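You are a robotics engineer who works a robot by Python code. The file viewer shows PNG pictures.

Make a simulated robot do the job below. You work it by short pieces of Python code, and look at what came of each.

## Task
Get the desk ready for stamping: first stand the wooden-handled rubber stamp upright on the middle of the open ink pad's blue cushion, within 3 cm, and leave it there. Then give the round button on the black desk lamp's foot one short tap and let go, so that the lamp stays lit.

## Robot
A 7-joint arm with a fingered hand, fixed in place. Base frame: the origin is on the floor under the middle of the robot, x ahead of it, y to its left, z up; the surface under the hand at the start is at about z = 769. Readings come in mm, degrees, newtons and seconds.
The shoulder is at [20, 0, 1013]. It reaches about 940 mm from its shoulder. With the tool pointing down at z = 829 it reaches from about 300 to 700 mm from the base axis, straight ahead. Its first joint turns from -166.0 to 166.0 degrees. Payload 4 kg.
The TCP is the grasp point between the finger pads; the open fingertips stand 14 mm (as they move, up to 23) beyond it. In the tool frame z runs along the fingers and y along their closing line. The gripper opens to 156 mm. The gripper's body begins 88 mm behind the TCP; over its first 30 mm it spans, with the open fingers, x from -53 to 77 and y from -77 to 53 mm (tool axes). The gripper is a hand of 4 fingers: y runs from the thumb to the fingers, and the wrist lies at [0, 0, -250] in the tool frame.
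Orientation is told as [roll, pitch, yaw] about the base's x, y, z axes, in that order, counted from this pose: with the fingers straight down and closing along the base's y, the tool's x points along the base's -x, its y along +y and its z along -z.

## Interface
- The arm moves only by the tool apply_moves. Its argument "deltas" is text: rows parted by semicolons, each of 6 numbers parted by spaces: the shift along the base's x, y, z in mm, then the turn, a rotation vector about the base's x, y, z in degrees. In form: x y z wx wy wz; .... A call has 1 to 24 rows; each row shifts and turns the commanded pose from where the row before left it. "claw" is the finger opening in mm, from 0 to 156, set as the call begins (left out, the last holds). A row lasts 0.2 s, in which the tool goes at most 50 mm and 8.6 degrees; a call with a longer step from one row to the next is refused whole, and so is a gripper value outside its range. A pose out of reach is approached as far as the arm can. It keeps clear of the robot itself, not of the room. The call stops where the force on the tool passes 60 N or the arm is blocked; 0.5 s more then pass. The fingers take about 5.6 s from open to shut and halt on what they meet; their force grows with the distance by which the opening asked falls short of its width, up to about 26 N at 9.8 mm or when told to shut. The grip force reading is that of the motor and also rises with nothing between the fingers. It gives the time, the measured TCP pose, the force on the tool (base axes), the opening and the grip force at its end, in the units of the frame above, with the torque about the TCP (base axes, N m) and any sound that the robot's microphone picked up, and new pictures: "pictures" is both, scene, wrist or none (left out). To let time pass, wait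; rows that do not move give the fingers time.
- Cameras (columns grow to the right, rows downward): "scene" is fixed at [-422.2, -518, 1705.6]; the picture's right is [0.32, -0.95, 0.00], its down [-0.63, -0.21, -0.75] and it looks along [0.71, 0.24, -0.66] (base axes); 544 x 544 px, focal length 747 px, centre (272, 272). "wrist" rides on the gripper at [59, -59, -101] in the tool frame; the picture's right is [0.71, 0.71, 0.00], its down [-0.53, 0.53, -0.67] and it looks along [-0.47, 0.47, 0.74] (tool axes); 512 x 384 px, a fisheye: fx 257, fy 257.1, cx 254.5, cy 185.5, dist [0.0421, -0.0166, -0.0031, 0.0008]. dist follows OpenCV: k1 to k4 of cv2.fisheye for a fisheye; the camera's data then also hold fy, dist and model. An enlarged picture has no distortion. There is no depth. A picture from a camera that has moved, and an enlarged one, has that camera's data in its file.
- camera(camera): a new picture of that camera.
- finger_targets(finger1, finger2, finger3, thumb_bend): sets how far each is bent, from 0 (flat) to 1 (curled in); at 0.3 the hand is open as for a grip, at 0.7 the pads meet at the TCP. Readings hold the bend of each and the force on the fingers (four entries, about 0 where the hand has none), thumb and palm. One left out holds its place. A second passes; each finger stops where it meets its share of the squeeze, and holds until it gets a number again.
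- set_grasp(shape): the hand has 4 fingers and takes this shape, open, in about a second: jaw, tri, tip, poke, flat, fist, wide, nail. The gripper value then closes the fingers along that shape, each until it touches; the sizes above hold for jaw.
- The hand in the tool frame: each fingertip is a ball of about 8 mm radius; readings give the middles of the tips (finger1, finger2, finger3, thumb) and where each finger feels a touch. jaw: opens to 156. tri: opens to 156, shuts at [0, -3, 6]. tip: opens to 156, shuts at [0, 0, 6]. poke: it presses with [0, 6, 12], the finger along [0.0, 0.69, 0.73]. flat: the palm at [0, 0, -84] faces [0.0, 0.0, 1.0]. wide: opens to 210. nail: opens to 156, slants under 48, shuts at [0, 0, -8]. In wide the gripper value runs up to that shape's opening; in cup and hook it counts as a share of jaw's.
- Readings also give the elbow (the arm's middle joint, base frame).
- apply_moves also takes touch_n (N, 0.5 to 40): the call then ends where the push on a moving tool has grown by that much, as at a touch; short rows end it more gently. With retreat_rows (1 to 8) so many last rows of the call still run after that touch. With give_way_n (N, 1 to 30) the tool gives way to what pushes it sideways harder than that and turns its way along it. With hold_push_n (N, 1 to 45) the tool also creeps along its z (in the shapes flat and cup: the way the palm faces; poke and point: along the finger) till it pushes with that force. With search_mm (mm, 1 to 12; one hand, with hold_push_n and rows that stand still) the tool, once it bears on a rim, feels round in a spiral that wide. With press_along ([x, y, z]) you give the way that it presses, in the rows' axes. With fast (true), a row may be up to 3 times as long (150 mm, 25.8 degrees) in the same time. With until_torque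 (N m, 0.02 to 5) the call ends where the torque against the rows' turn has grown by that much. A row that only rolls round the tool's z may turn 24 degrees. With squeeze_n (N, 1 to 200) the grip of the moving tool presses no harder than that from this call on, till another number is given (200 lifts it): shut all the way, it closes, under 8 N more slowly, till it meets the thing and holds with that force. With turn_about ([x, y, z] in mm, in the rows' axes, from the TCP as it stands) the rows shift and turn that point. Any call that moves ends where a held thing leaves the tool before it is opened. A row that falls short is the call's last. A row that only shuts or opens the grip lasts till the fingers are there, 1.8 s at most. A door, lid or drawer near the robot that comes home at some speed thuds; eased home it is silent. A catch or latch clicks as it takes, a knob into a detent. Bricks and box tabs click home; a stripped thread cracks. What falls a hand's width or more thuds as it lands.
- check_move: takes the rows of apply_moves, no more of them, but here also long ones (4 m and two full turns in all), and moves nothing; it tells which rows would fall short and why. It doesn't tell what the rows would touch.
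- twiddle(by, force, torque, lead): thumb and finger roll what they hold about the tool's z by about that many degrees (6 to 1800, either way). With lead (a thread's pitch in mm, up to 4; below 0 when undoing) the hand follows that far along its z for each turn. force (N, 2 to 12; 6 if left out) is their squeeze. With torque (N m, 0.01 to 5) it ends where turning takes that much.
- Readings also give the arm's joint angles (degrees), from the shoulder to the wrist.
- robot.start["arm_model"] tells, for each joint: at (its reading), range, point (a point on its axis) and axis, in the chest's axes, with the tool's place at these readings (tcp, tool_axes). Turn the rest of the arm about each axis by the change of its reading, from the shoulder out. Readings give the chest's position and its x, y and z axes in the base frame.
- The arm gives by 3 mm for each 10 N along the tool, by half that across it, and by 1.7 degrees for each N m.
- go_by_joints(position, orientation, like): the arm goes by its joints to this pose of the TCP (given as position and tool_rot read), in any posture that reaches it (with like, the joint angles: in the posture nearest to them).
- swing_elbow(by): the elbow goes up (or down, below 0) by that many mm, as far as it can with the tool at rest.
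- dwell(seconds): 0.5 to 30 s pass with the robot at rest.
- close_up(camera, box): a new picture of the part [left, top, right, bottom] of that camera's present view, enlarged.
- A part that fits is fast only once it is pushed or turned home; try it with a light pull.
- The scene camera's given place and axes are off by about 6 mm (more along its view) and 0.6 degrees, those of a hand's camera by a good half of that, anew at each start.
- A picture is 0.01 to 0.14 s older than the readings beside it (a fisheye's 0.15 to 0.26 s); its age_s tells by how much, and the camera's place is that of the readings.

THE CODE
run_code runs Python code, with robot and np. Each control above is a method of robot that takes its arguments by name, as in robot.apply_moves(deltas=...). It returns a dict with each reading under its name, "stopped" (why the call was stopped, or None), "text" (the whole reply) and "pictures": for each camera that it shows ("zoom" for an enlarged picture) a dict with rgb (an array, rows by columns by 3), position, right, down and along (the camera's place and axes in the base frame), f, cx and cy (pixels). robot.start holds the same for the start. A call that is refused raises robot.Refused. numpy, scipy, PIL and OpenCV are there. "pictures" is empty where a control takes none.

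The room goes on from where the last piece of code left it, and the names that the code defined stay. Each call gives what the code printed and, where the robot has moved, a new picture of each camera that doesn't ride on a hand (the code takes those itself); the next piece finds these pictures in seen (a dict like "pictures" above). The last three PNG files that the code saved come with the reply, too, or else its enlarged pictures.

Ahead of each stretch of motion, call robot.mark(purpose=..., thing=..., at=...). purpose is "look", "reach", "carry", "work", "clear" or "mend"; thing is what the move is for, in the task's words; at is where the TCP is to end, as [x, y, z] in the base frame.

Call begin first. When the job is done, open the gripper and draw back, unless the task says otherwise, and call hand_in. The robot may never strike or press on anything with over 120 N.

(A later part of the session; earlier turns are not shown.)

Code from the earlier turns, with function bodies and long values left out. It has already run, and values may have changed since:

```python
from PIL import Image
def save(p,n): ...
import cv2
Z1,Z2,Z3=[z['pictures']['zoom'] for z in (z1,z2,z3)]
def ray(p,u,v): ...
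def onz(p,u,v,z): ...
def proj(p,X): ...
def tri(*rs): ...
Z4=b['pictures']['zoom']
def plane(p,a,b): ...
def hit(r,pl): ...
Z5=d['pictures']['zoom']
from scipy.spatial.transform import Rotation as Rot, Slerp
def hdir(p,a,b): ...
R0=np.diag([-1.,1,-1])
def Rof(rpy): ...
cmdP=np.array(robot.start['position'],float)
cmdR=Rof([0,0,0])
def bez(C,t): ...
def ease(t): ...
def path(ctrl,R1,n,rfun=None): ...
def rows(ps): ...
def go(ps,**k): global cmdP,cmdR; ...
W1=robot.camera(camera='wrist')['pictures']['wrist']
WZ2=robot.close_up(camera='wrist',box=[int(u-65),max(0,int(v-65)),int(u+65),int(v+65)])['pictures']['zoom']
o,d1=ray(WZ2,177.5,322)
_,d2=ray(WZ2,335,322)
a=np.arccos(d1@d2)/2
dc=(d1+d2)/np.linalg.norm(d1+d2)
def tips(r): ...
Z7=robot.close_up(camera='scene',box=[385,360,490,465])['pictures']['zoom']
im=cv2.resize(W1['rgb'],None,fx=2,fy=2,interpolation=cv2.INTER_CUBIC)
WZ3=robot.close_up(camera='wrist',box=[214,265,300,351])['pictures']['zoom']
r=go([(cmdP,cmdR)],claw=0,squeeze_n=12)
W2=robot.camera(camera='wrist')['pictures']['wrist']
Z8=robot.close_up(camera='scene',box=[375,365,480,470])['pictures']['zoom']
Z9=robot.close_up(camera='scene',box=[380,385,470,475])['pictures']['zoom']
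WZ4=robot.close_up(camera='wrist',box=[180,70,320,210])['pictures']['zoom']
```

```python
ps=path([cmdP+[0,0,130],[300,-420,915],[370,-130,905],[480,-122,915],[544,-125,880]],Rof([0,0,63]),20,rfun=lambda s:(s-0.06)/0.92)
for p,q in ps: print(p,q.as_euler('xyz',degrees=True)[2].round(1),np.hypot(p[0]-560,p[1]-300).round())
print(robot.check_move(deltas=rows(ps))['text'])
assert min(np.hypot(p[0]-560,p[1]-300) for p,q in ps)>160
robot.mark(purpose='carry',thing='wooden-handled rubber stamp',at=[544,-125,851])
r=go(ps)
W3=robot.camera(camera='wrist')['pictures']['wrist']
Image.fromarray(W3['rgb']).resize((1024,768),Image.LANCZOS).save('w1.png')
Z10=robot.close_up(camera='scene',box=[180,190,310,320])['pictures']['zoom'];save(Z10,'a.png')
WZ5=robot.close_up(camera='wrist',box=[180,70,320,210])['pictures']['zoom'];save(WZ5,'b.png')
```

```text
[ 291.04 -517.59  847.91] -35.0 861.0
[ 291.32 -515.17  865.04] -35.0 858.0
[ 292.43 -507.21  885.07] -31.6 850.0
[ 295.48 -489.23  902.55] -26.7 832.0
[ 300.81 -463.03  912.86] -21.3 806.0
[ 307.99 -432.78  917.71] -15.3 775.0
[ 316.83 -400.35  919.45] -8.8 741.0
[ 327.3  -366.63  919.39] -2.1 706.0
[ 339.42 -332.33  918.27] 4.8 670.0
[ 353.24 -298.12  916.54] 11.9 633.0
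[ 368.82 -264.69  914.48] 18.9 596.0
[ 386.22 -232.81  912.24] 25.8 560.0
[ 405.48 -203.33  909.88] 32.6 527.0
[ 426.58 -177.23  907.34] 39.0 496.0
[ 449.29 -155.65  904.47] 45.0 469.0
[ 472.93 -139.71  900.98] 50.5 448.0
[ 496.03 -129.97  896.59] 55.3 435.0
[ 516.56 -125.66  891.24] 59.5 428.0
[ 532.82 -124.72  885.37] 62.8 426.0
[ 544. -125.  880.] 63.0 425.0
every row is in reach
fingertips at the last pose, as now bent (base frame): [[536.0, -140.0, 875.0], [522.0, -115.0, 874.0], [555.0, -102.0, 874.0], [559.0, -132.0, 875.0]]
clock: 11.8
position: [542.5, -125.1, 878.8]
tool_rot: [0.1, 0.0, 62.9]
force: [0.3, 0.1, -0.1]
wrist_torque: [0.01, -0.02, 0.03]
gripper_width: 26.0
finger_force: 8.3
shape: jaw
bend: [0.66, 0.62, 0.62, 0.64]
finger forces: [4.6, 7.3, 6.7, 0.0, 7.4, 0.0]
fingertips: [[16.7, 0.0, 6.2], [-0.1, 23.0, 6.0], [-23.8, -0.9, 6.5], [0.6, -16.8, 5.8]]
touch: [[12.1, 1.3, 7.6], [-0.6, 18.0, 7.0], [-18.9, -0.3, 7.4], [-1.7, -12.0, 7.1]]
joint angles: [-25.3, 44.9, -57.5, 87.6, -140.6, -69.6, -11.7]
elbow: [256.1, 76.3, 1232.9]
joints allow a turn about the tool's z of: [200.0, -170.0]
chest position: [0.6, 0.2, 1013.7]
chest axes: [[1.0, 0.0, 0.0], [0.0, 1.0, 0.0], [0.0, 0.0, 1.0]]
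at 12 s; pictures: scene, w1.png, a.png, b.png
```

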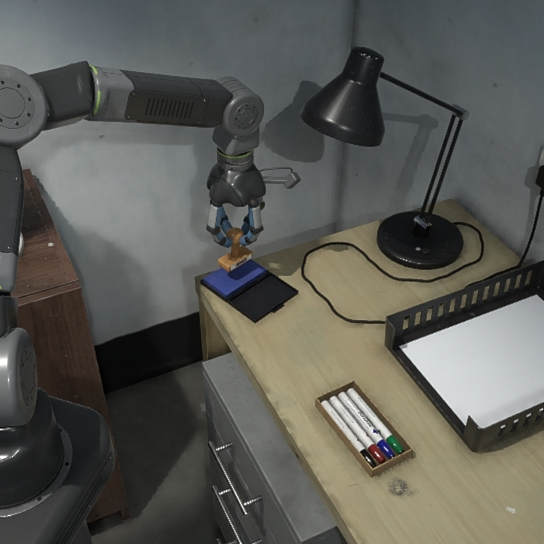

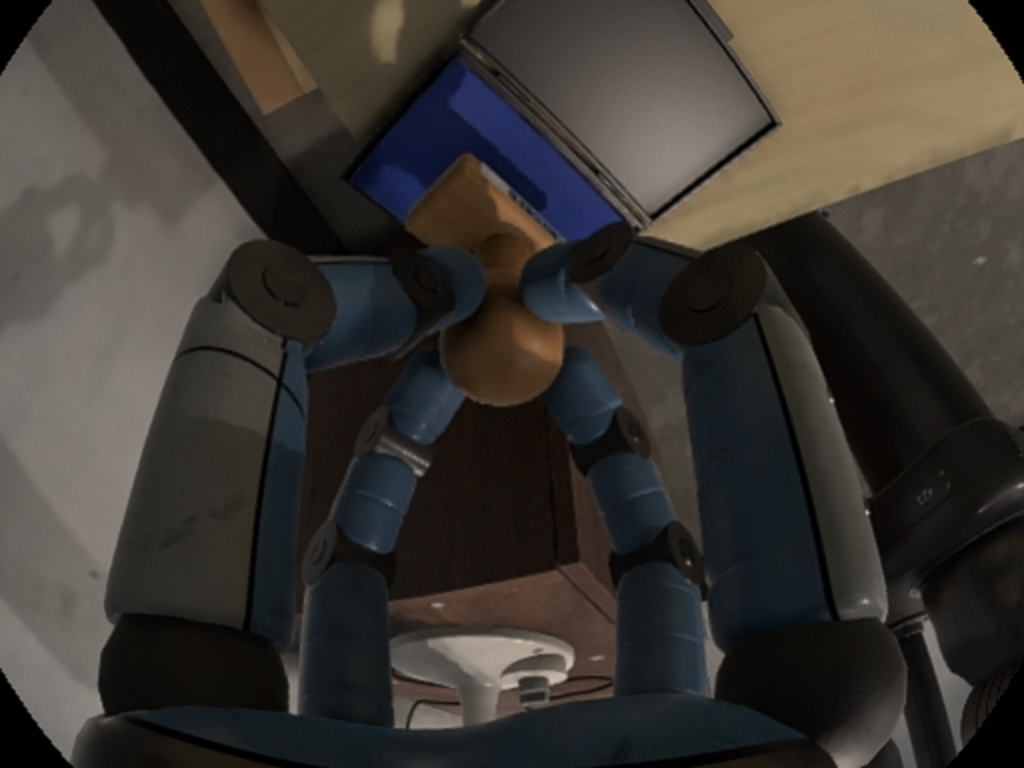

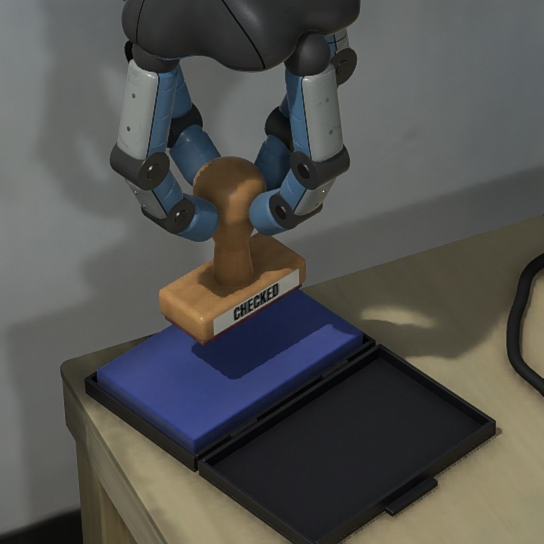

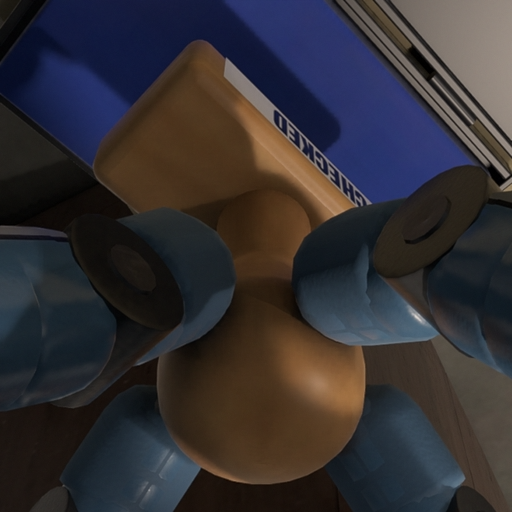

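```python
P=np.array([onz(Z10,*q,783+42.5) for q in [(159,291),(263,234),(306,260),(203,320)]]);print('stamp',P,P.mean(0))
for z in (783,786):
    C=np.array([onz(Z2,*q,z) for q in [(61,198),(243,86),(347,157),(165,273)]]);print('cushion',C.mean(0))
    print('wrist',onz(W3,352/2,181/2,z),onz(W3,453/2,62/2,z),C[1],C[2])
print(tri(ray(W3,352/2,181/2),ray(Z2,243,86)),tri(ray(W3,453/2,62/2),ray(Z2,347,157)))
```

```text
stamp [[ 527.84  -94.32  825.5 ]
 [ 578.92 -123.59  825.5 ]
 [ 568.04 -147.75  825.5 ]
 [ 515.97 -119.38  825.5 ]] [ 547.69 -121.26  825.5 ]
cushion [ 545.17 -119.81  783.  ]
wrist [ 605.87 -116.14  783.  ] [ 578.22 -173.26  783.  ] [ 604.82 -114.4   783.  ] [ 575.6  -171.06  783.  ]
cushion [ 542.02 -121.1   786.  ]
wrist [ 605.29 -117.49  786.  ] [ 578.05 -173.75  786.  ] [ 601.48 -115.72  786.  ] [ 572.36 -172.19  786.  ]
(array([ 606.26, -114.55,  781.38]), [0.7822692200185057, 0.7822692200184967]) (array([ 578.08, -171.58,  780.76]), [1.3315506935829773, 1.3315506935829537])
at 12 s; pictures: none, as the robot has not moved
```

```python
robot.mark(purpose='carry',thing='wooden-handled rubber stamp',at=[542,-125,849])
ps=[(cmdP+[-1,0,-dz],cmdR) for dz in np.cumsum([5,5,5,5,4,2.5,2,2,2,2,2,2])]
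r=go(ps,touch_n=2.5)
Z10=robot.close_up(camera='scene',box=[180,190,310,320])['pictures']['zoom'];save(Z10,'a.png')
WZ5=robot.close_up(camera='wrist',box=[180,50,340,210])['pictures']['zoom'];save(WZ5,'b.png')
```

```text
clock: 14.3
position: [543.5, -125.3, 850.1]
tool_rot: [0.0, 0.0, 62.9]
force: [-0.6, 0.1, 1.1]
wrist_torque: [-0.02, -0.03, -0.03]
gripper_width: 26.0
finger_force: 9.9
shape: jaw
bend: [0.66, 0.63, 0.62, 0.64]
finger forces: [5.6, 8.7, 7.6, 0.1, 9.2, 0.1]
fingertips: [[16.7, 0.0, 6.2], [0.3, 22.6, 4.8], [-24.2, 0.0, 6.2], [0.6, -16.8, 5.8]]
touch: [[12.3, 0.8, 6.5], [-0.5, 17.8, 5.6], [-19.0, 1.1, 7.2], [-0.9, -11.9, 6.9]]
joint angles: [-24.6, 46.9, -55.8, 89.2, -138.7, -66.4, -12.8]
elbow: [261.9, 78.4, 1218.0]
joints allow a turn about the tool's z of: [200.0, -170.0]
chest position: [0.6, 0.2, 1013.7]
chest axes: [[1.0, 0.0, 0.0], [0.0, 1.0, 0.0], [0.0, 0.0, 1.0]]
stopped in row 10: the force on the tool changed by as much as was asked; the commanded pose now lies on the row's line, as far along as the tool got
at 14 s; pictures: scene, a.png, b.png
```

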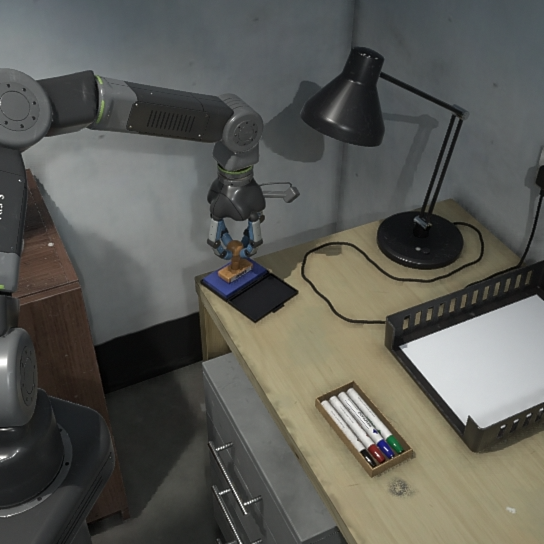

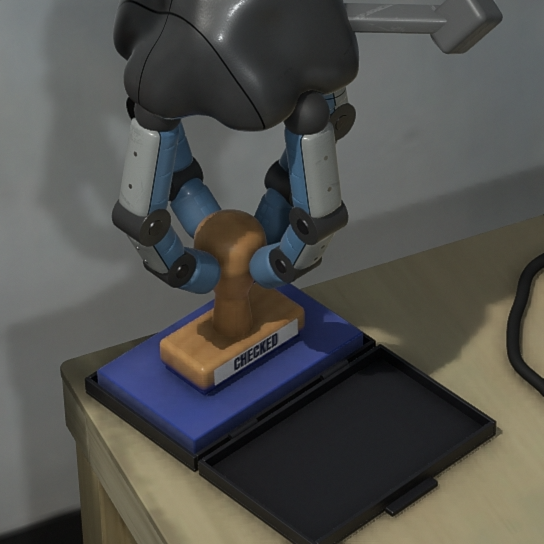

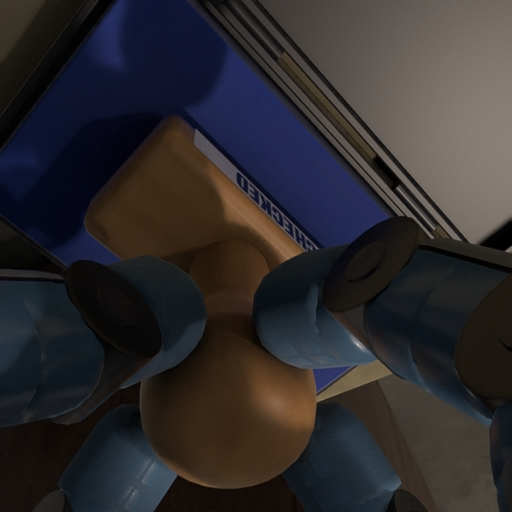

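```python
robot.mark(purpose='clear',thing='wooden-handled rubber stamp',at=[543,-125,905])
r=go([(cmdP,cmdR)],claw=62)
if r['gripper_width']>54:
    r=go(path([cmdP+[0,0,55]],cmdR,4))
    robot.mark(purpose='reach',thing="round button on the desk lamp's foot",at=[713,-445,825])
    r=robot.set_grasp(shape='poke');print(r['text'])
Z10=robot.close_up(camera='scene',box=[160,130,340,310])['pictures']['zoom'];save(Z10,'a.png')
W4=robot.camera(camera='wrist')['pictures']['wrist']
Image.fromarray(W4['rgb']).resize((1024,768),Image.LANCZOS).save('w1.png')
```

```text
clock: 15.8
position: [543.5, -125.3, 849.9]
tool_rot: [0.0, 0.0, 62.9]
force: [-0.2, 0.5, 0.2]
mean force: [-0.02, -0.08, 0.88]
wrist_torque: [0.02, 0.02, 0.02]
gripper_width: 63.7
finger_force: 0.1
shape: jaw
bend: [0.55, 0.54, 0.54, 0.54]
finger forces: [0.0, 0.0, 0.0, 0.0, 0.1, 0.0]
fingertips: [[38.3, 0.0, 6.3], [-0.1, 40.0, 5.8], [-40.3, -0.1, 5.8], [0.4, -38.8, 5.9]]
joint angles: [-24.6, 46.9, -55.8, 89.2, -138.7, -66.4, -12.8]
elbow: [261.9, 78.4, 1218.0]
joints allow a turn about the tool's z of: [200.0, -170.0]
chest position: [0.6, 0.2, 1013.7]
chest axes: [[1.0, 0.0, 0.0], [0.0, 1.0, 0.0], [0.0, 0.0, 1.0]]
clock: 17.0
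position: [541.7, -125.2, 903.4]
tool_rot: [0.0, 0.0, 62.9]
force: [0.0, 0.3, 1.0]
wrist_torque: [0.01, 0.01, 0.0]
gripper_width: 63.0
finger_force: 0.1
shape: jaw
bend: [0.54, 0.54, 0.54, 0.54]
finger forces: [0.0, 0.0, 0.1, 0.0, 0.0, 0.0]
fingertips: [[38.3, 0.0, 6.3], [0.1, 38.9, 6.3], [-38.9, 0.1, 5.9], [0.4, -38.8, 5.9]]
joint angles: [-26.1, 43.1, -58.9, 86.4, -142.1, -72.2, -10.7]
elbow: [248.2, 74.9, 1236.7]
joints allow a turn about the tool's z of: [200.0, -170.0]
chest position: [0.6, 0.2, 1013.7]
chest axes: [[1.0, 0.0, 0.0], [0.0, 1.0, 0.0], [0.0, 0.0, 1.0]]
clock: 18.6
position: [541.8, -125.3, 903.3]
tool_rot: [0.0, 0.0, 62.9]
force: [-0.6, -0.4, 0.0]
wrist_torque: [0.01, -0.02, -0.03]
gripper_width: 0.0
finger_force: 0.0
shape: poke
bend: [0.77, 0.76, 0.76, 0.93]
finger forces: [0.0, 0.0, 0.1, 0.0, 0.0, 0.0]
fingertips: [[20.9, -0.1, -30.2], [0.6, 20.5, -27.7], [-20.4, 0.3, -29.2], [-0.3, 3.9, 3.5]]
joint angles: [-26.0, 43.1, -58.9, 86.4, -142.0, -72.2, -10.8]
elbow: [247.0, 75.0, 1236.8]
chest position: [0.6, 0.2, 1013.7]
chest axes: [[1.0, 0.0, 0.0], [0.0, 1.0, 0.0], [0.0, 0.0, 1.0]]
at 19 s; pictures: scene, a.png, w1.png
```

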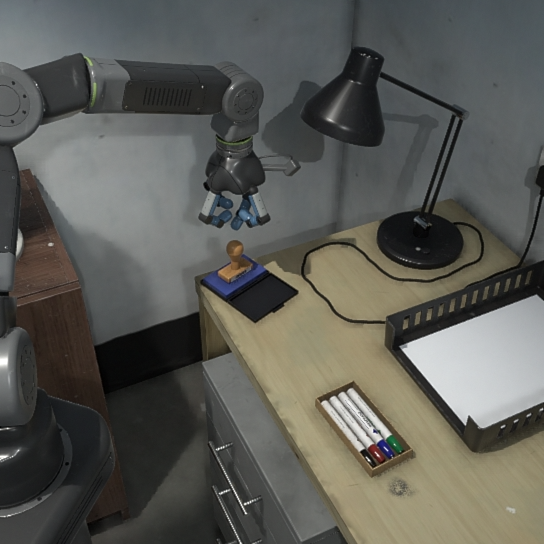

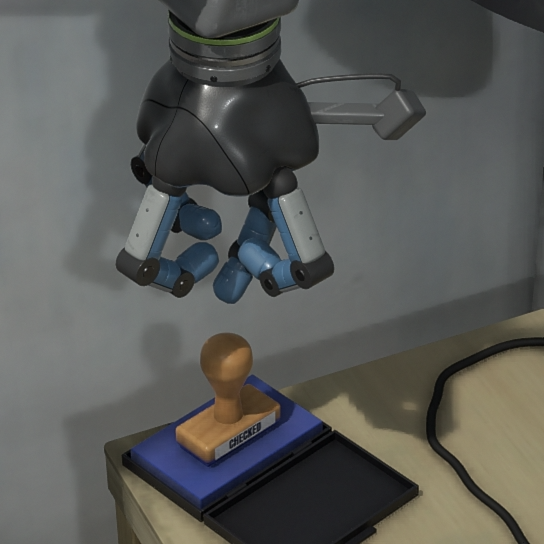

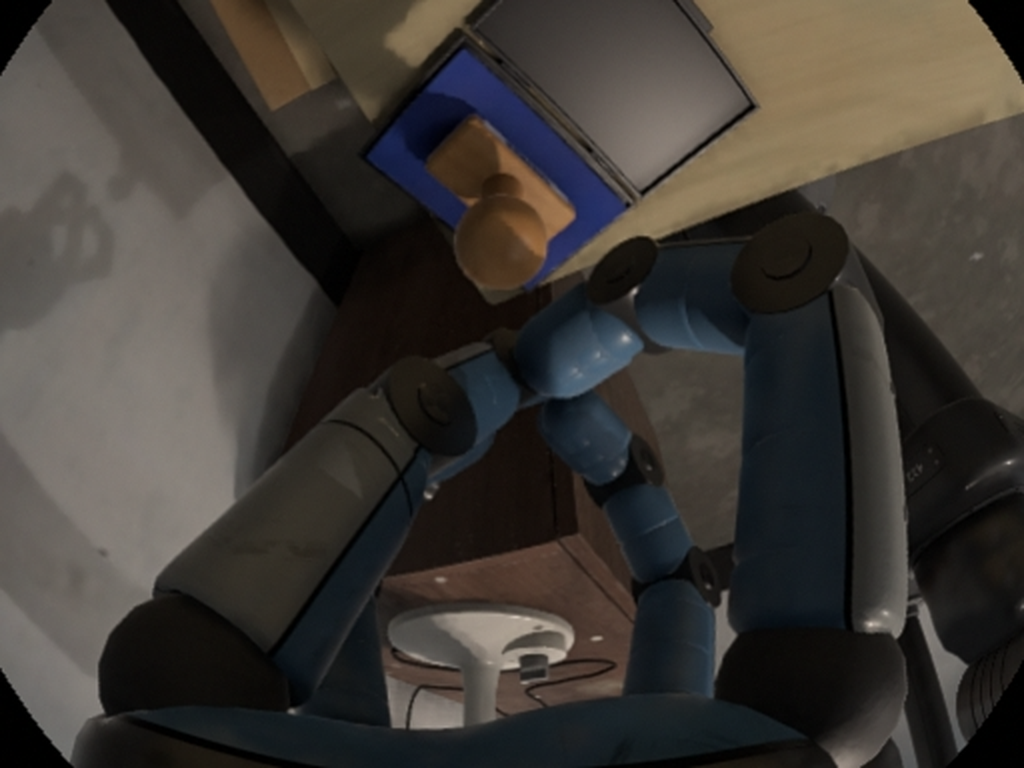

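```python
def frame(r): return np.array(r['position'],float),Rof(r['tool_rot']).as_matrix()@R0
Pp,Mp=frame(r)
def tl(ry,P=Pp,M=Mp): return (M.T@(ry[0]-P),M.T@ry[1])
ex,ey=np.eye(3)[:2]
print('scene f2 PIP,DIP',hit(tl(ray(Z10,148,272)),(9*ex,ex)),hit(tl(ray(Z10,183,286)),(8*ex,ex)))
for nm,q in dict(openDIP=(818,113),openPIP=(868,238),midDIP=(694,192),midPIP=(812,250),gripDIP=(602,252),gripPIP=(710,292),pokeDIP=(624,268),pokePIP=(788,260)).items():
    print(nm,hit(tl(ray(W4,q[0]/2,q[1]/2)),(-9*ey,ey)))
for nm,q in dict(thPIP=(432,403),thDIP=(508,350)).items(): print(nm,hit(tl(ray(W4,q[0]/2,q[1]/2)),(9*ex,ex)))
Z11=robot.close_up(camera='scene',box=[190,150,280,240])['pictures']['zoom'];save(Z11,'a.png')
# lamp foot
for z in (786,789,792):
    Q=np.array([onz(Z3,*q,z) for q in [(45,250),(70,310),(150,370),(280,398),(400,382),(485,325),(503,275),(480,215),(400,157),(240,119),(130,138),(70,185)]])
    A=np.c_[2*Q[:,:2],np.ones(len(Q))];s=np.linalg.lstsq(A,(Q[:,:2]**2).sum(1),rcond=None)[0];print(z,s[:2],np.sqrt(s[2]+s[0]**2+s[1]**2))
Q=np.array([onz(Z3,*q,769) for q in [(38,295),(75,355),(170,410),(290,435),(400,420),(470,380),(505,325)]])
A=np.c_[2*Q[:,:2],np.ones(len(Q))];s=np.linalg.lstsq(A,(Q[:,:2]**2).sum(1),rcond=None)[0];print(769,s[:2],np.sqrt(s[2]+s[0]**2+s[1]**2))
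for z in (791,793,795,797):print(z,onz(Z5,281,433,z))
print('button dia',82/Z5['f']*((onz(Z5,281,433,794)-Z5['position'])@Z5['along']),'h',19/Z5['f']*1430/0.78)
```

```text
scene f2 PIP,DIP [  9.    64.78 -49.32] [  8.    39.81 -25.61]
openDIP [ 86.93  -9.   -15.3 ]
openPIP [ 74.67  -9.   -48.81]
midDIP [ 58.82  -9.   -11.01]
midPIP [ 67.67  -9.   -44.25]
gripDIP [36.23 -9.   -7.34]
gripPIP [ 51.77  -9.   -38.75]
pokeDIP [ 39.66  -9.   -17.9 ]
pokePIP [ 64.07  -9.   -43.03]
thPIP [  9.   -26.5  -44.34]
thDIP [  9.    -9.43 -16.57]
786 [ 762.13 -426.27] 81.47263604829297
789 [ 758.26 -426.57] 81.20684884934275
792 [ 754.4  -426.87] 80.94106165041283
769 [ 767.95 -426.03] 85.53555411586919
791 [ 717.58 -445.4   791.  ]
793 [ 715.09 -445.56  793.  ]
795 [ 712.59 -445.72  795.  ]
797 [ 710.1  -445.88  797.  ]
button dia 16.415673548182394 h 4.883885048768747
at 19 s; pictures: a.png
```

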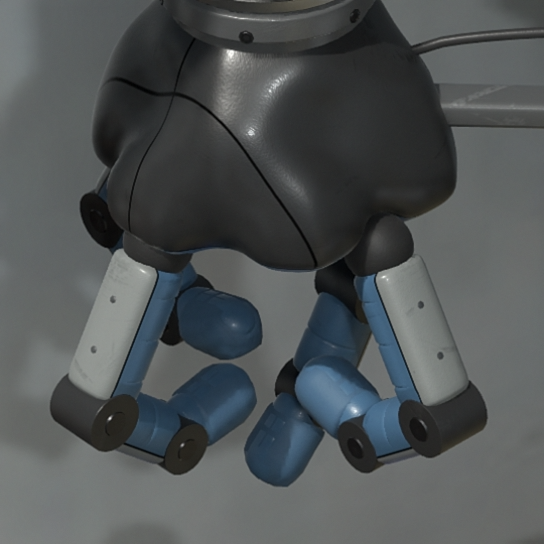

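```python
r=robot.finger_targets(finger2=0);print(r['text'])
Z11=robot.close_up(camera='scene',box=[160,130,340,310])['pictures']['zoom'];save(Z11,'a.png')
W5=robot.camera(camera='wrist')['pictures']['wrist']
Image.fromarray(W5['rgb']).resize((1024,768),Image.LANCZOS).save('w1.png')
```

```text
clock: 20.1
position: [541.8, -125.3, 903.3]
tool_rot: [0.0, 0.0, 62.9]
force: [-0.9, 0.2, -0.1]
mean force: [-0.02, -0.1, 0.03]
wrist_torque: [-0.01, -0.03, -0.02]
gripper_width: 29.8
finger_force: 0.1
shape: fingers
bend: [0.77, 0.63, 0.77, 0.89]
finger forces: [0.1, 0.0, 0.0, 0.0, 0.1, 0.1]
fingertips: [[23.7, -0.3, -31.4], [0.3, 37.2, -19.1], [-23.3, 0.1, -32.0], [0.9, -1.1, 5.9]]
joint angles: [-26.0, 43.1, -58.9, 86.4, -142.0, -72.2, -10.8]
elbow: [247.0, 75.0, 1236.8]
chest position: [0.6, 0.2, 1013.7]
chest axes: [[1.0, 0.0, 0.0], [0.0, 1.0, 0.0], [0.0, 0.0, 1.0]]
at 20 s; pictures: scene, a.png, w1.png
```

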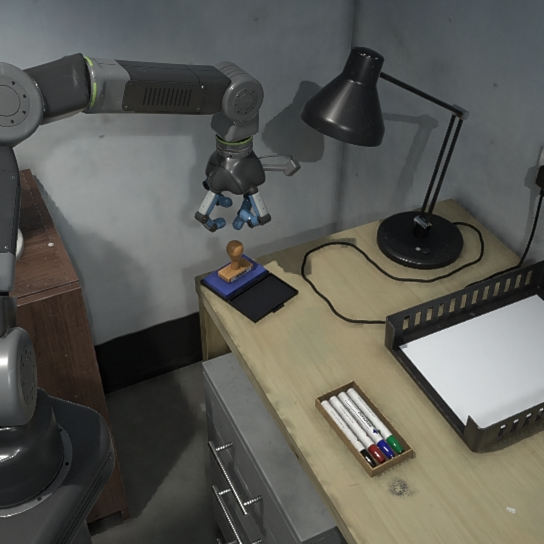

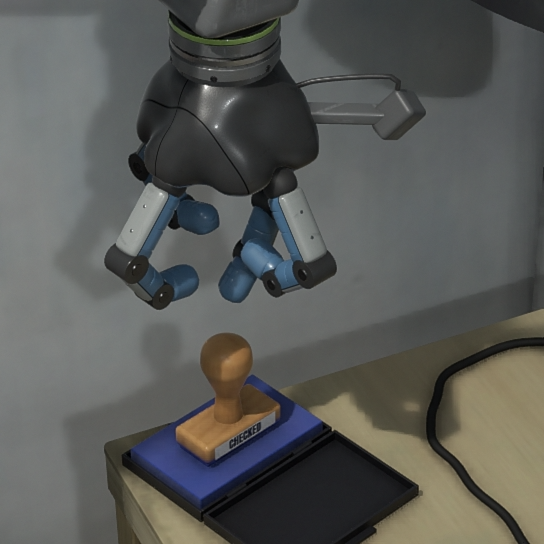

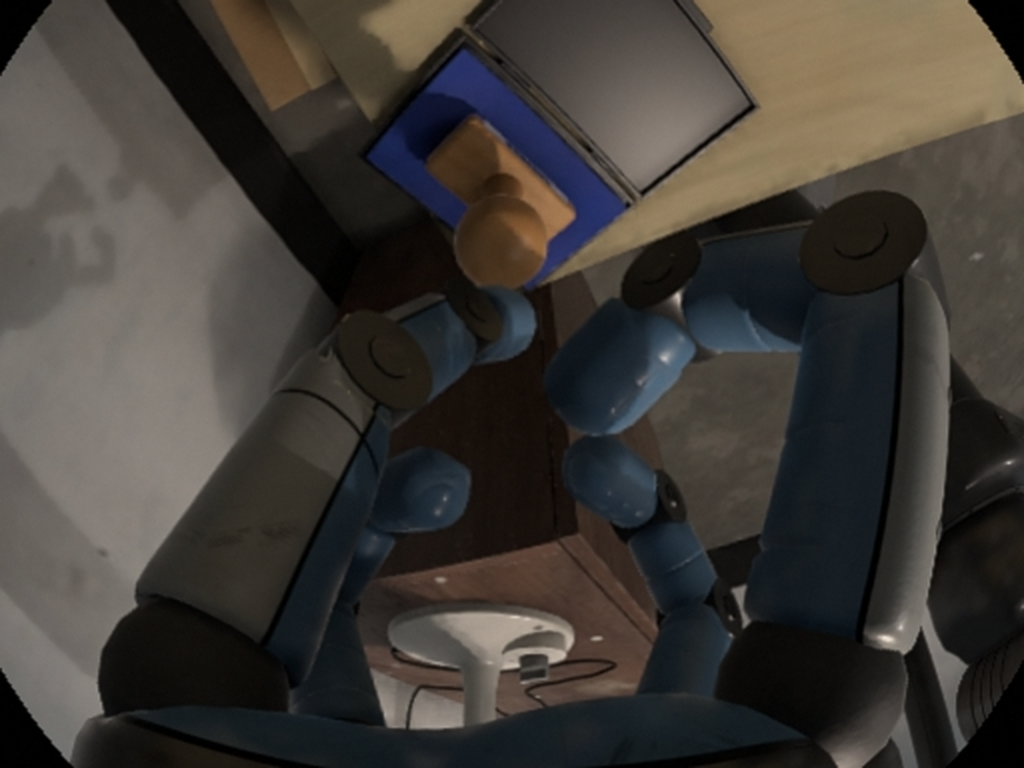

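```python
def headpts(ang):
    n=np.array([np.cos(np.radians(ang)),np.sin(np.radians(ang)),0]);lp=(np.array([760,-427,828.]),n)
    c=hit(ray(Z4,153,238),lp);t=hit(ray(Z4,219,56),lp);e=hit(ray(Z4,446,203),lp);a=(t-c)/np.linalg.norm(t-c);b=np.cross(a,n)
    pts=[c+s*(t-c)+R*(np.cos(f)*n+np.sin(f)*b) for s,R in [(0,67),(0,35),(0.15,65),(0.4,45),(0.62,25),(1,24)] for f in np.linspace(0,6.28,36)]
    rods=[lp[0]+s*(e-lp[0])+k*n for s in np.linspace(-.15,1,40) for k in (-13,13)]
    return np.array(pts),np.array(rods)
HP=[headpts(a) for a in (50,55,60)]
def tilt(az,th):
    out=np.array([np.cos(np.radians(az)),np.sin(np.radians(az)),0])
    return Rot.from_rotvec(np.cross([0,0,-1],out)*np.radians(th))*Rof([0,0,az+90])
def segd(Pts,a,b):
    t=np.clip((Pts-a)@(b-a)/((b-a)@(b-a)),0,1);return np.linalg.norm(Pts-(a+t[:,None]*(b-a)),axis=1).min()
SH=np.array([20,0,1013.])
def elbow_top(w):
    d=w-SH;L=np.linalg.norm(d);d/=L;x=(328**2-366**2+L*L)/(2*L);up=np.array([0,0,1.])-d[2]*d
    return SH+x*d+np.sqrt(max(0,328**2-x*x))*up/np.linalg.norm(up)
handpts=np.array([[0,0,6],[0,-30,-44],[0,-40,-88],[45,0,-20],[-45,0,-20],[69,0,-46],[-69,0,-46],[0,86,6],[0,40,15],[59,-59,-101]],float)
def report(ps):
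    for p,q in ps:
        M=q.as_matrix()@R0;w=p-250*M[:,2];H=p+handpts@M.T;e=elbow_top(w)
        cl=[min(np.linalg.norm(h-w,axis=1).min()-60,segd(h,w,e)-45,segd(h,w,p-110*M[:,2])-50,np.linalg.norm(h-H[-1],axis=1).min()-22) for h,_ in HP]
        rod=min(np.linalg.norm(HP[1][1]-x,axis=1).min() for x in H)-14
        st=segd(H,np.array([543,-120,783.]),np.array([543,-120,843.]))-25
        print(p.round(),'w',w.round(),'reach',round(np.linalg.norm(w-SH)),'head',np.round(cl),'rod',round(rod),'stamp',round(st),'low',round(H[:,2].min()-8))
BTN=np.array([715,-444.5,793.])
Rt=tilt(-22,48);Mt=Rt.as_matrix()@R0;print(Mt)
ft=np.array([0,40,15.])
press=BTN+[0,0,8]-Mt@ft
hover=press+[-14,6,24]
def wpath(ctrl,R1,n,rf):
    w0=cmdP-250*(cmdR.as_matrix()@R0)[:,2];C=[w0]+ctrl;sl=Slerp([0,1],Rot.concatenate([cmdR,R1]));o=[]
    for i in range(1,n+1):
        s=min(1,ease(i/n));q=sl(float(np.clip(rf(s),0,1)));o.append((bez(C,s)+250*(q.as_matrix()@R0)[:,2],q))
    return o
wh=hover-250*Mt[:,2]
ps=wpath([[440,-170,1150],[370,-340,1035],wh],Rt,20,lambda s:1-(1-s)**2)
report(ps+[(press,Rt)])
print(robot.check_move(deltas=rows(ps+[(press+[0,0,-8],Rt)]))['text'])
```

```text
[[-0.37 -0.62  0.69]
 [-0.93  0.25 -0.28]
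 [ 0.   -0.74 -0.67]]
[ 545. -132.  905.] w [ 537. -128. 1155.] reach 551 head [55. 50. 50.] rod 307 stamp 31 low 880
[ 547. -142.  904.] w [ 527. -133. 1153.] reach 543 head [54. 47. 46.] rod 304 stamp 28 low 878
[ 549. -156.  904.] w [ 516. -141. 1151.] reach 534 head [52. 44. 40.] rod 300 stamp 27 low 875
[ 552. -172.  903.] w [ 503. -150. 1147.] reach 524 head [50. 40. 34.] rod 295 stamp 32 low 871
[ 555. -191.  902.] w [ 490. -162. 1142.] reach 514 head [46. 36. 28.] rod 289 stamp 43 low 864
[ 557. -212.  901.] w [ 476. -177. 1135.] reach 504 head [43. 31. 23.] rod 282 stamp 60 low 857
[ 561. -236.  899.] w [ 464. -194. 1126.] reach 497 head [41. 28. 19.] rod 266 stamp 74 low 850
[ 564. -260.  897.] w [ 453. -213. 1116.] reach 493 head [41. 27. 18.] rod 247 stamp 94 low 842
[ 569. -285.  894.] w [ 445. -233. 1105.] reach 493 head [41. 28. 21.] rod 228 stamp 108 low 835
[ 575. -310.  891.] w [ 440. -254. 1093.] reach 497 head [42. 29. 25.] rod 208 stamp 123 low 827
[ 583. -335.  887.] w [ 438. -274. 1081.] reach 505 head [43. 32. 30.] rod 188 stamp 141 low 820
[ 593. -357.  883.] w [ 440. -294. 1070.] reach 516 head [43. 34. 34.] rod 167 stamp 160 low 813
[ 606. -378.  879.] w [ 447. -312. 1060.] reach 531 head [42. 35. 37.] rod 147 stamp 179 low 807
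[ 621. -395.  875.] w [ 457. -329. 1051.] reach 548 head [40. 34. 38.] rod 126 stamp 197 low 802
[ 637. -410.  871.] w [ 470. -342. 1044.] reach 566 head [36. 33. 37.] rod 106 stamp 214 low 797
[ 655. -422.  869.] w [ 485. -353. 1039.] reach 585 head [31. 29. 35.] rod 86 stamp 231 low 794
[ 673. -431.  867.] w [ 501. -362. 1036.] reach 603 head [25. 25. 31.] rod 68 stamp 246 low 791
[ 689. -438.  866.] w [ 518. -368. 1033.] reach 619 head [19. 21. 27.] rod 50 stamp 259 low 790
[ 704. -442.  865.] w [ 532. -372. 1032.] reach 633 head [14. 17. 24.] rod 36 stamp 270 low 789
[ 715. -444.  865.] w [ 543. -375. 1032.] reach 644 head [10. 14. 21.] rod 25 stamp 278 low 789
[ 729. -450.  841.] w [ 557. -381. 1008.] reach 658 head [28. 34. 43.] rod 10 stamp 288 low 765
every row is in reach
fingertips at the last pose, as now bent (base frame): [[697.0, -462.0, 854.0], [693.0, -436.0, 819.0], [715.0, -420.0, 854.0], [733.0, -452.0, 829.0]]
at 20 s; pictures: scene
```

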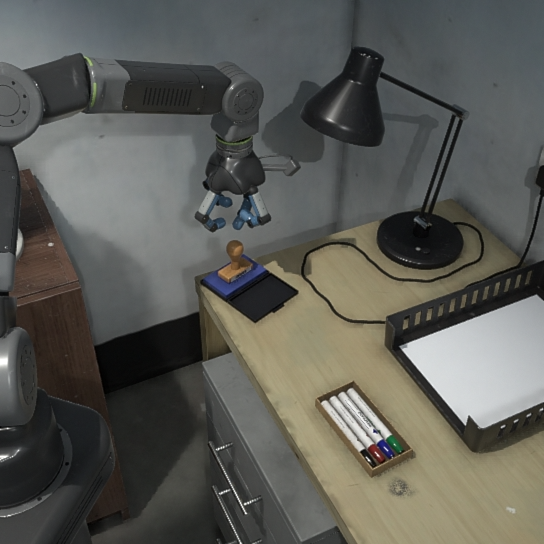

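```python
hp2=np.array([[0,0,6],[0,-15,-12],[0,-32,-44],[0,-40,-88],[44,0,-21],[-44,0,-21],[68,0,-46],[-68,0,-46],[59,-59,-101]],float)
post=np.array([[762+15*np.cos(f),-426+15*np.sin(f),z] for f in np.linspace(0,6.28,16) for z in (790,800,810,820,830)])
res=[]
for az in range(-34,0,3):
  for th in range(44,66,3):
    for ro in range(-30,31,10):
        q=tilt(az,th);q=Rot.from_rotvec((q.as_matrix()@R0)[:,2]*np.radians(ro))*q;M=q.as_matrix()@R0
        p=BTN+[0,0,8]-M@ft;w=p-250*M[:,2];re=np.linalg.norm(w-SH)
        if re>665: continue
        H=p+hp2@M.T;w2=w+[0,0,20];e=elbow_top(w2)
        hd=min(min(np.linalg.norm(h-w2,axis=1).min()-60,segd(h,w2,e)-45) for h,_ in HP)
        rod=min(np.linalg.norm(np.vstack([HP[1][1],post])-x,axis=1).min() for x in H)-12
        res.append((min(hd/2,rod),az,th,ro,re,hd,rod,H[:,2].min()-9-793))
for x in sorted(res,reverse=True)[:15]:print(np.round(x))
print()
for x in sorted([x for x in res if abs(x[3])<=10],reverse=True)[:10]:print(np.round(x))
```

```text
[ 36. -25.  65.  30. 610.  86.  36.  25.]
[ 36. -22.  65.  30. 614.  89.  36.  25.]
[ 35. -19.  65.  30. 619.  93.  35.  25.]
[ 35. -28.  65.  30. 607.  83.  35.  25.]
[ 34. -16.  65.  30. 624.  98.  34.  25.]
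[ 34. -19.  62.  30. 625.  81.  34.  27.]
[ 34. -31.  65.  30. 605.  81.  34.  25.]
[ 34. -22.  62.  30. 620.  76.  34.  27.]
[ 33. -13.  65.  30. 630. 100.  33.  25.]
[ 33. -16.  62.  30. 630.  86.  33.  27.]
[ 33. -34.  65.  30. 603.  80.  33.  25.]
[ 33. -25.  62.  30. 616.  73.  33.  27.]
[ 33. -10.  65.  30. 637. 103.  33.  25.]
[ 32. -13.  62.  30. 636.  91.  32.  27.]
[ 32. -16.  59.  30. 637.  74.  32.  28.]

[ 27. -34.  65.  10. 605.  74.  27.  39.]
[ 26. -31.  65.  10. 605.  75.  26.  39.]
[ 26. -34.  62.  10. 612.  60.  26.  38.]
[ 26. -28.  65.  10. 607.  76.  26.  39.]
[ 26. -31.  62.  10. 612.  61.  26.  38.]
[ 25. -25.  65.  10. 609.  78.  25.  39.]
[ 25. -28.  62.  10. 614.  62.  25.  38.]
[ 25. -22.  65.  10. 612.  81.  25.  39.]
[ 24. -19.  65.  10. 616.  84.  24.  39.]
[ 24. -25.  62.  10. 616.  65.  24.  38.]
at 20 s; pictures: none, as the robot has not moved
```

```python
q=tilt(-22,58);Rt=Rot.from_rotvec((q.as_matrix()@R0)[:,2]*np.radians(20))*q;Mt=Rt.as_matrix()@R0;print(Mt)
press=BTN+[0,0,8]-Mt@ft
hover=press+[-12,5,28]
wh=hover-250*Mt[:,2]
ps=wpath([[400,-140,1150],[330,-320,1020],wh],Rt,20,lambda s:1-(1-s)**1.7)
report(ps+[(press,Rt)])
print('tray',[round(((p+handpts@(q.as_matrix()@R0).T-[463,-427,0])@[.707,.707,0]).min()) for p,q in ps])
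print(rows(ps))
print(robot.check_move(deltas=rows(ps+[(press+[0,0,-8],Rt)]))['text'])
```

```text
[[-0.52 -0.33  0.79]
 [-0.8   0.5  -0.32]
 [-0.29 -0.8  -0.53]]
[ 543. -129.  905.] w [ 534. -127. 1155.] reach 548 head [58. 52. 52.] rod 311 stamp 31 low 880
[ 543. -135.  904.] w [ 521. -129. 1153.] reach 536 head [61. 53. 51.] rod 312 stamp 30 low 878
[ 543. -144.  904.] w [ 506. -133. 1151.] reach 522 head [63. 54. 50.] rod 314 stamp 27 low 875
[ 543. -155.  903.] w [ 489. -140. 1147.] reach 507 head [66. 55. 49.] rod 314 stamp 26 low 870
[ 543. -171.  902.] w [ 471. -149. 1140.] reach 492 head [68. 56. 48.] rod 313 stamp 29 low 863
[ 544. -189.  901.] w [ 454. -162. 1132.] reach 478 head [69. 58. 48.] rod 310 stamp 39 low 856
[ 545. -211.  899.] w [ 438. -177. 1122.] reach 466 head [70. 60. 49.] rod 293 stamp 51 low 848
[ 548. -236.  897.] w [ 423. -194. 1110.] reach 458 head [72. 62. 52.] rod 275 stamp 63 low 841
[ 552. -262.  895.] w [ 412. -214. 1097.] reach 455 head [75. 65. 55.] rod 255 stamp 82 low 834
[ 557. -289.  892.] w [ 405. -235. 1083.] reach 457 head [78. 68. 60.] rod 235 stamp 104 low 827
[ 565. -316.  889.] w [ 402. -257. 1069.] reach 464 head [81. 71. 65.] rod 212 stamp 129 low 820
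[ 576. -342.  886.] w [ 403. -278. 1056.] reach 475 head [83. 73. 69.] rod 190 stamp 154 low 814
[ 589. -366.  883.] w [ 409. -298. 1043.] reach 491 head [83. 74. 72.] rod 167 stamp 179 low 809
[ 605. -388.  880.] w [ 419. -316. 1032.] reach 510 head [81. 74. 74.] rod 144 stamp 200 low 804
[ 622. -407.  877.] w [ 432. -333. 1022.] reach 530 head [77. 72. 74.] rod 122 stamp 221 low 800
[ 641. -423.  875.] w [ 448. -346. 1015.] reach 551 head [72. 69. 72.] rod 101 stamp 240 low 797
[ 660. -435.  873.] w [ 465. -357. 1009.] reach 571 head [67. 65. 70.] rod 81 stamp 257 low 794
[ 677. -444.  871.] w [ 482. -366. 1005.] reach 589 head [61. 61. 66.] rod 62 stamp 272 low 792
[ 693. -451.  870.] w [ 496. -372. 1003.] reach 604 head [56. 58. 63.] rod 47 stamp 284 low 790
[ 705. -455.  869.] w [ 508. -375. 1001.] reach 616 head [52. 55. 61.] rod 35 stamp 293 low 789
[ 717. -460.  841.] w [ 520. -380.  973.] reach 630 head [73. 77. 84.] rod 20 stamp 298 low 761
tray [201, 195, 187, 177, 164, 150, 134, 118, 101, 82, 65, 52, 41, 35, 33, 34, 38, 44, 50, 55]
-0.26 -3.65 -0.34 -0.55 -2.11 -0.51; -0.28 -5.93 -0.48 -0.75 -2.89 -0.70; -0.22 -8.71 -0.63 -0.91 -3.52 -0.85; -0.06 -11.90 -0.79 -1.04 -4.01 -0.97; 0.24 -15.30 -0.98 -1.13 -4.35 -1.05; 0.71 -18.69 -1.22 -1.18 -4.54 -1.10; 1.45 -21.78 -1.53 -1.19 -4.60 -1.11; 2.51 -24.34 -1.88 -1.18 -4.53 -1.10; 3.96 -26.16 -2.26 -1.13 -4.35 -1.05; 5.82 -27.10 -2.62 -1.06 -4.07 -0.98; 8.05 -27.09 -2.92 -0.96 -3.71 -0.90; 10.54 -26.15 -3.10 -0.85 -3.29 -0.79; 13.12 -24.36 -3.13 -0.73 -2.82 -0.68; 15.53 -21.88 -3.02 -0.61 -2.34 -0.56; 17.48 -18.90 -2.77 -0.48 -1.85 -0.45; 18.69 -15.65 -2.43 -0.36 -1.38 -0.33; 18.88 -12.35 -2.05 -0.25 -0.96 -0.23; 17.83 -9.22 -1.69 -0.15 -0.59 -0.14; 15.42 -6.41 -1.36 -0.08 -0.30 -0.07; 11.67 -4.00 -1.08 -0.02 -0.09 -0.02
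every row is in reach
fingertips at the last pose, as now bent (base frame): [[678.0, -468.0, 843.0], [688.0, -435.0, 814.0], [702.0, -431.0, 856.0], [720.0, -462.0, 830.0]]
at 20 s; pictures: scene
```

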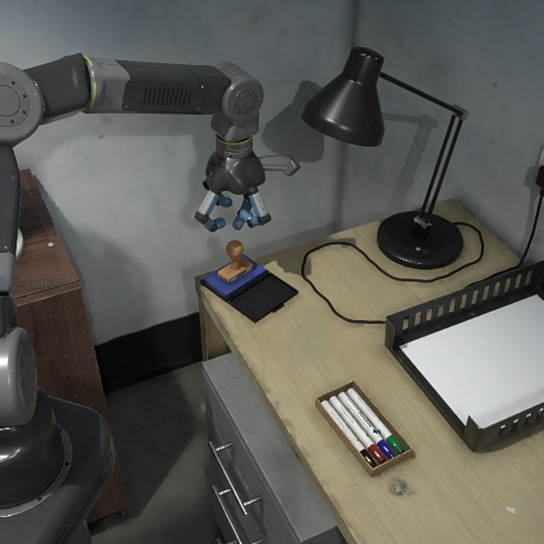

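```python
hover=press+[-18,7,35]
wh=hover-250*Mt[:,2]
ps=wpath([[400,-140,1160],[330,-320,1030],wh],Rt,20,lambda s:1-(1-s)**1.7)
robot.mark(purpose='reach',thing="round button on the desk lamp's foot",at=[float(x) for x in hover.round()])
r=go(ps)
def gam(a,g=0.6): return np.clip(255*(a/255.)**g,0,255).astype(np.uint8)
Z12=robot.close_up(camera='scene',box=[350,160,470,280])['pictures']['zoom'];Image.fromarray(gam(Z12['rgb'])).save('a.png')
W6=robot.camera(camera='wrist')['pictures']['wrist']
Image.fromarray(gam(W6['rgb'])).resize((1024,768),Image.LANCZOS).save('w1.png')
print(tips(r),proj(W6,BTN)*2)
```

```text
clock: 24.7
position: [698.9, -451.8, 875.1]
tool_rot: [-56.4, -16.8, 57.0]
force: [-0.3, 0.5, -0.4]
wrist_torque: [-0.03, 0.01, 0.0]
gripper_width: 29.8
finger_force: 0.0
shape: fingers
bend: [0.77, 0.36, 0.77, 0.89]
finger forces: [0.1, 0.0, 0.0, 0.0, 0.0, 0.0]
fingertips: [[23.7, -0.3, -31.4], [-0.3, 74.6, -3.2], [-23.3, 0.1, -32.0], [0.9, -1.1, 5.9]]
joint angles: [18.5, 58.1, -32.9, 70.2, -71.4, -27.8, -73.6]
elbow: [289.7, -110.8, 1157.8]
joints allow a turn about the tool's z of: [250.0, -150.0]
chest position: [0.6, 0.2, 1013.7]
chest axes: [[1.0, 0.0, 0.0], [0.0, 1.0, 0.0], [0.0, 0.0, 1.0]]
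[[ 661.97 -460.95  885.12]
 [ 671.7  -412.99  817.4 ]
 [ 685.87 -422.82  898.71]
 [ 703.43 -454.96  872.59]] [639.94 334.58]
at 25 s; pictures: scene, a.png, w1.png
```

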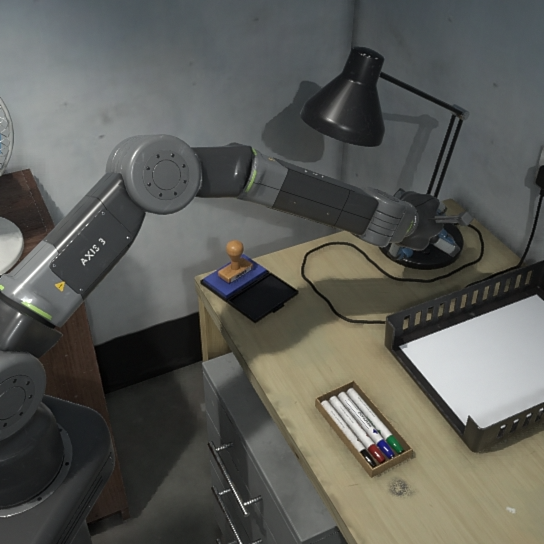

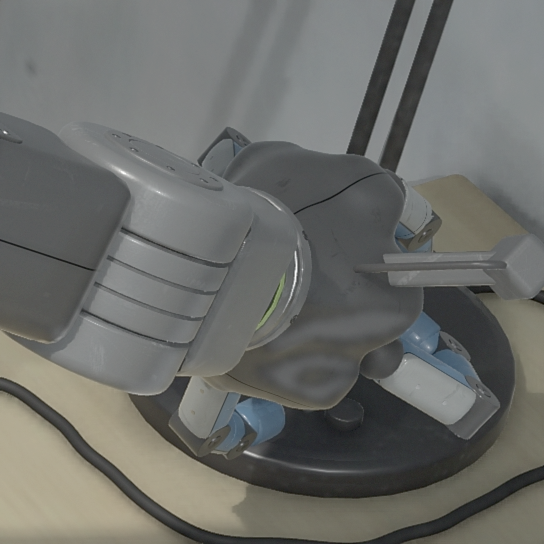

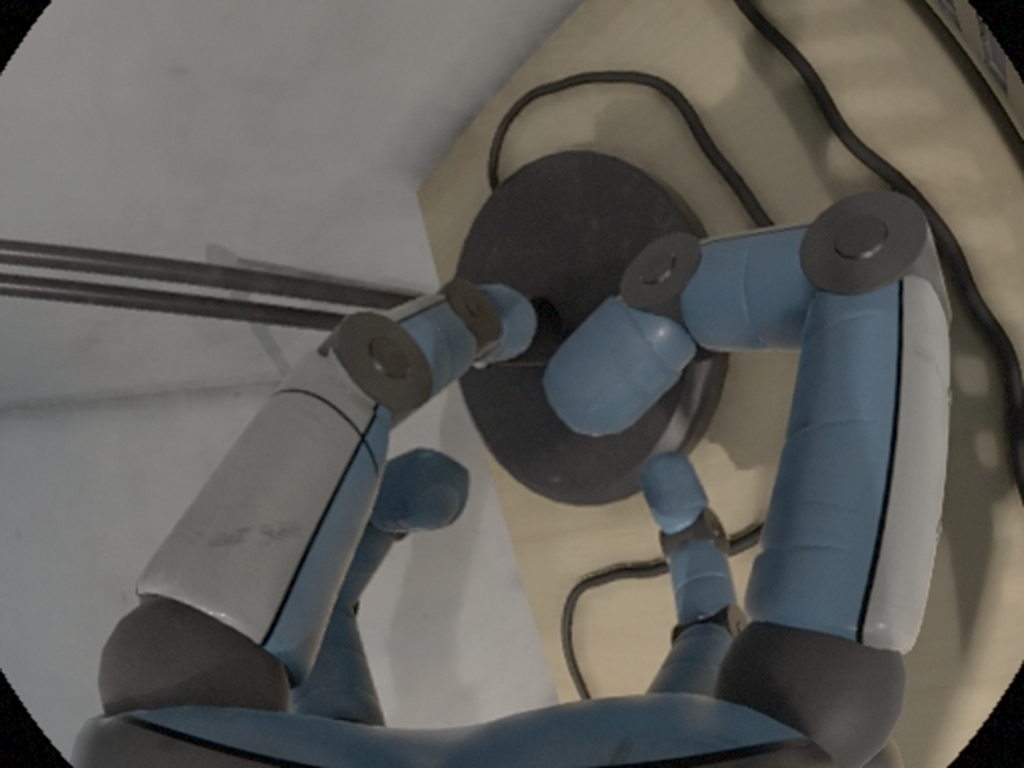

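```python
import time
print(robot.check_move(deltas='0 0 0 0 0 0')['text'])
time.sleep(1.0)
c=robot.camera(camera='wrist');print({k:v for k,v in c.items() if k!='pictures'})
W7=c['pictures']['wrist']
print(robot.check_move(deltas='0 0 0 0 0 0')['text'])
WZ6=robot.close_up(camera='wrist',box=[200,60,410,270])['pictures']['zoom']
im=cv2.resize(gam(WZ6['rgb']),None,fx=2,fy=2,interpolation=cv2.INTER_CUBIC)
def circ(im,p,c,R,k=2,col=(255,0,0),n=90):
    for f in np.linspace(0,6.283,n):
        u,v=(proj(p,np.array(c)+R*np.array([np.cos(f),np.sin(f),0]))+.5)*k-.5;cv2.circle(im,(int(round(u)),int(round(v))),1,col,-1)
circ(im,WZ6,[765,-426,769],85.5);circ(im,WZ6,[762,-426,786],81.5,col=(0,255,0));circ(im,WZ6,BTN,8,col=(255,255,0),n=20)
Image.fromarray(im).save('a.png')
```

```text
every row is in reach
fingertips at the last pose, as now bent (base frame): [[660.0, -461.0, 886.0], [670.0, -414.0, 818.0], [684.0, -424.0, 899.0], [703.0, -455.0, 873.0]]
{'stopped': None, 'text': 'taken', 'taken': ''}
every row is in reach
fingertips at the last pose, as now bent (base frame): [[660.0, -461.0, 886.0], [670.0, -414.0, 818.0], [684.0, -424.0, 899.0], [703.0, -455.0, 873.0]]
at 25 s; pictures: scene, a.png
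```

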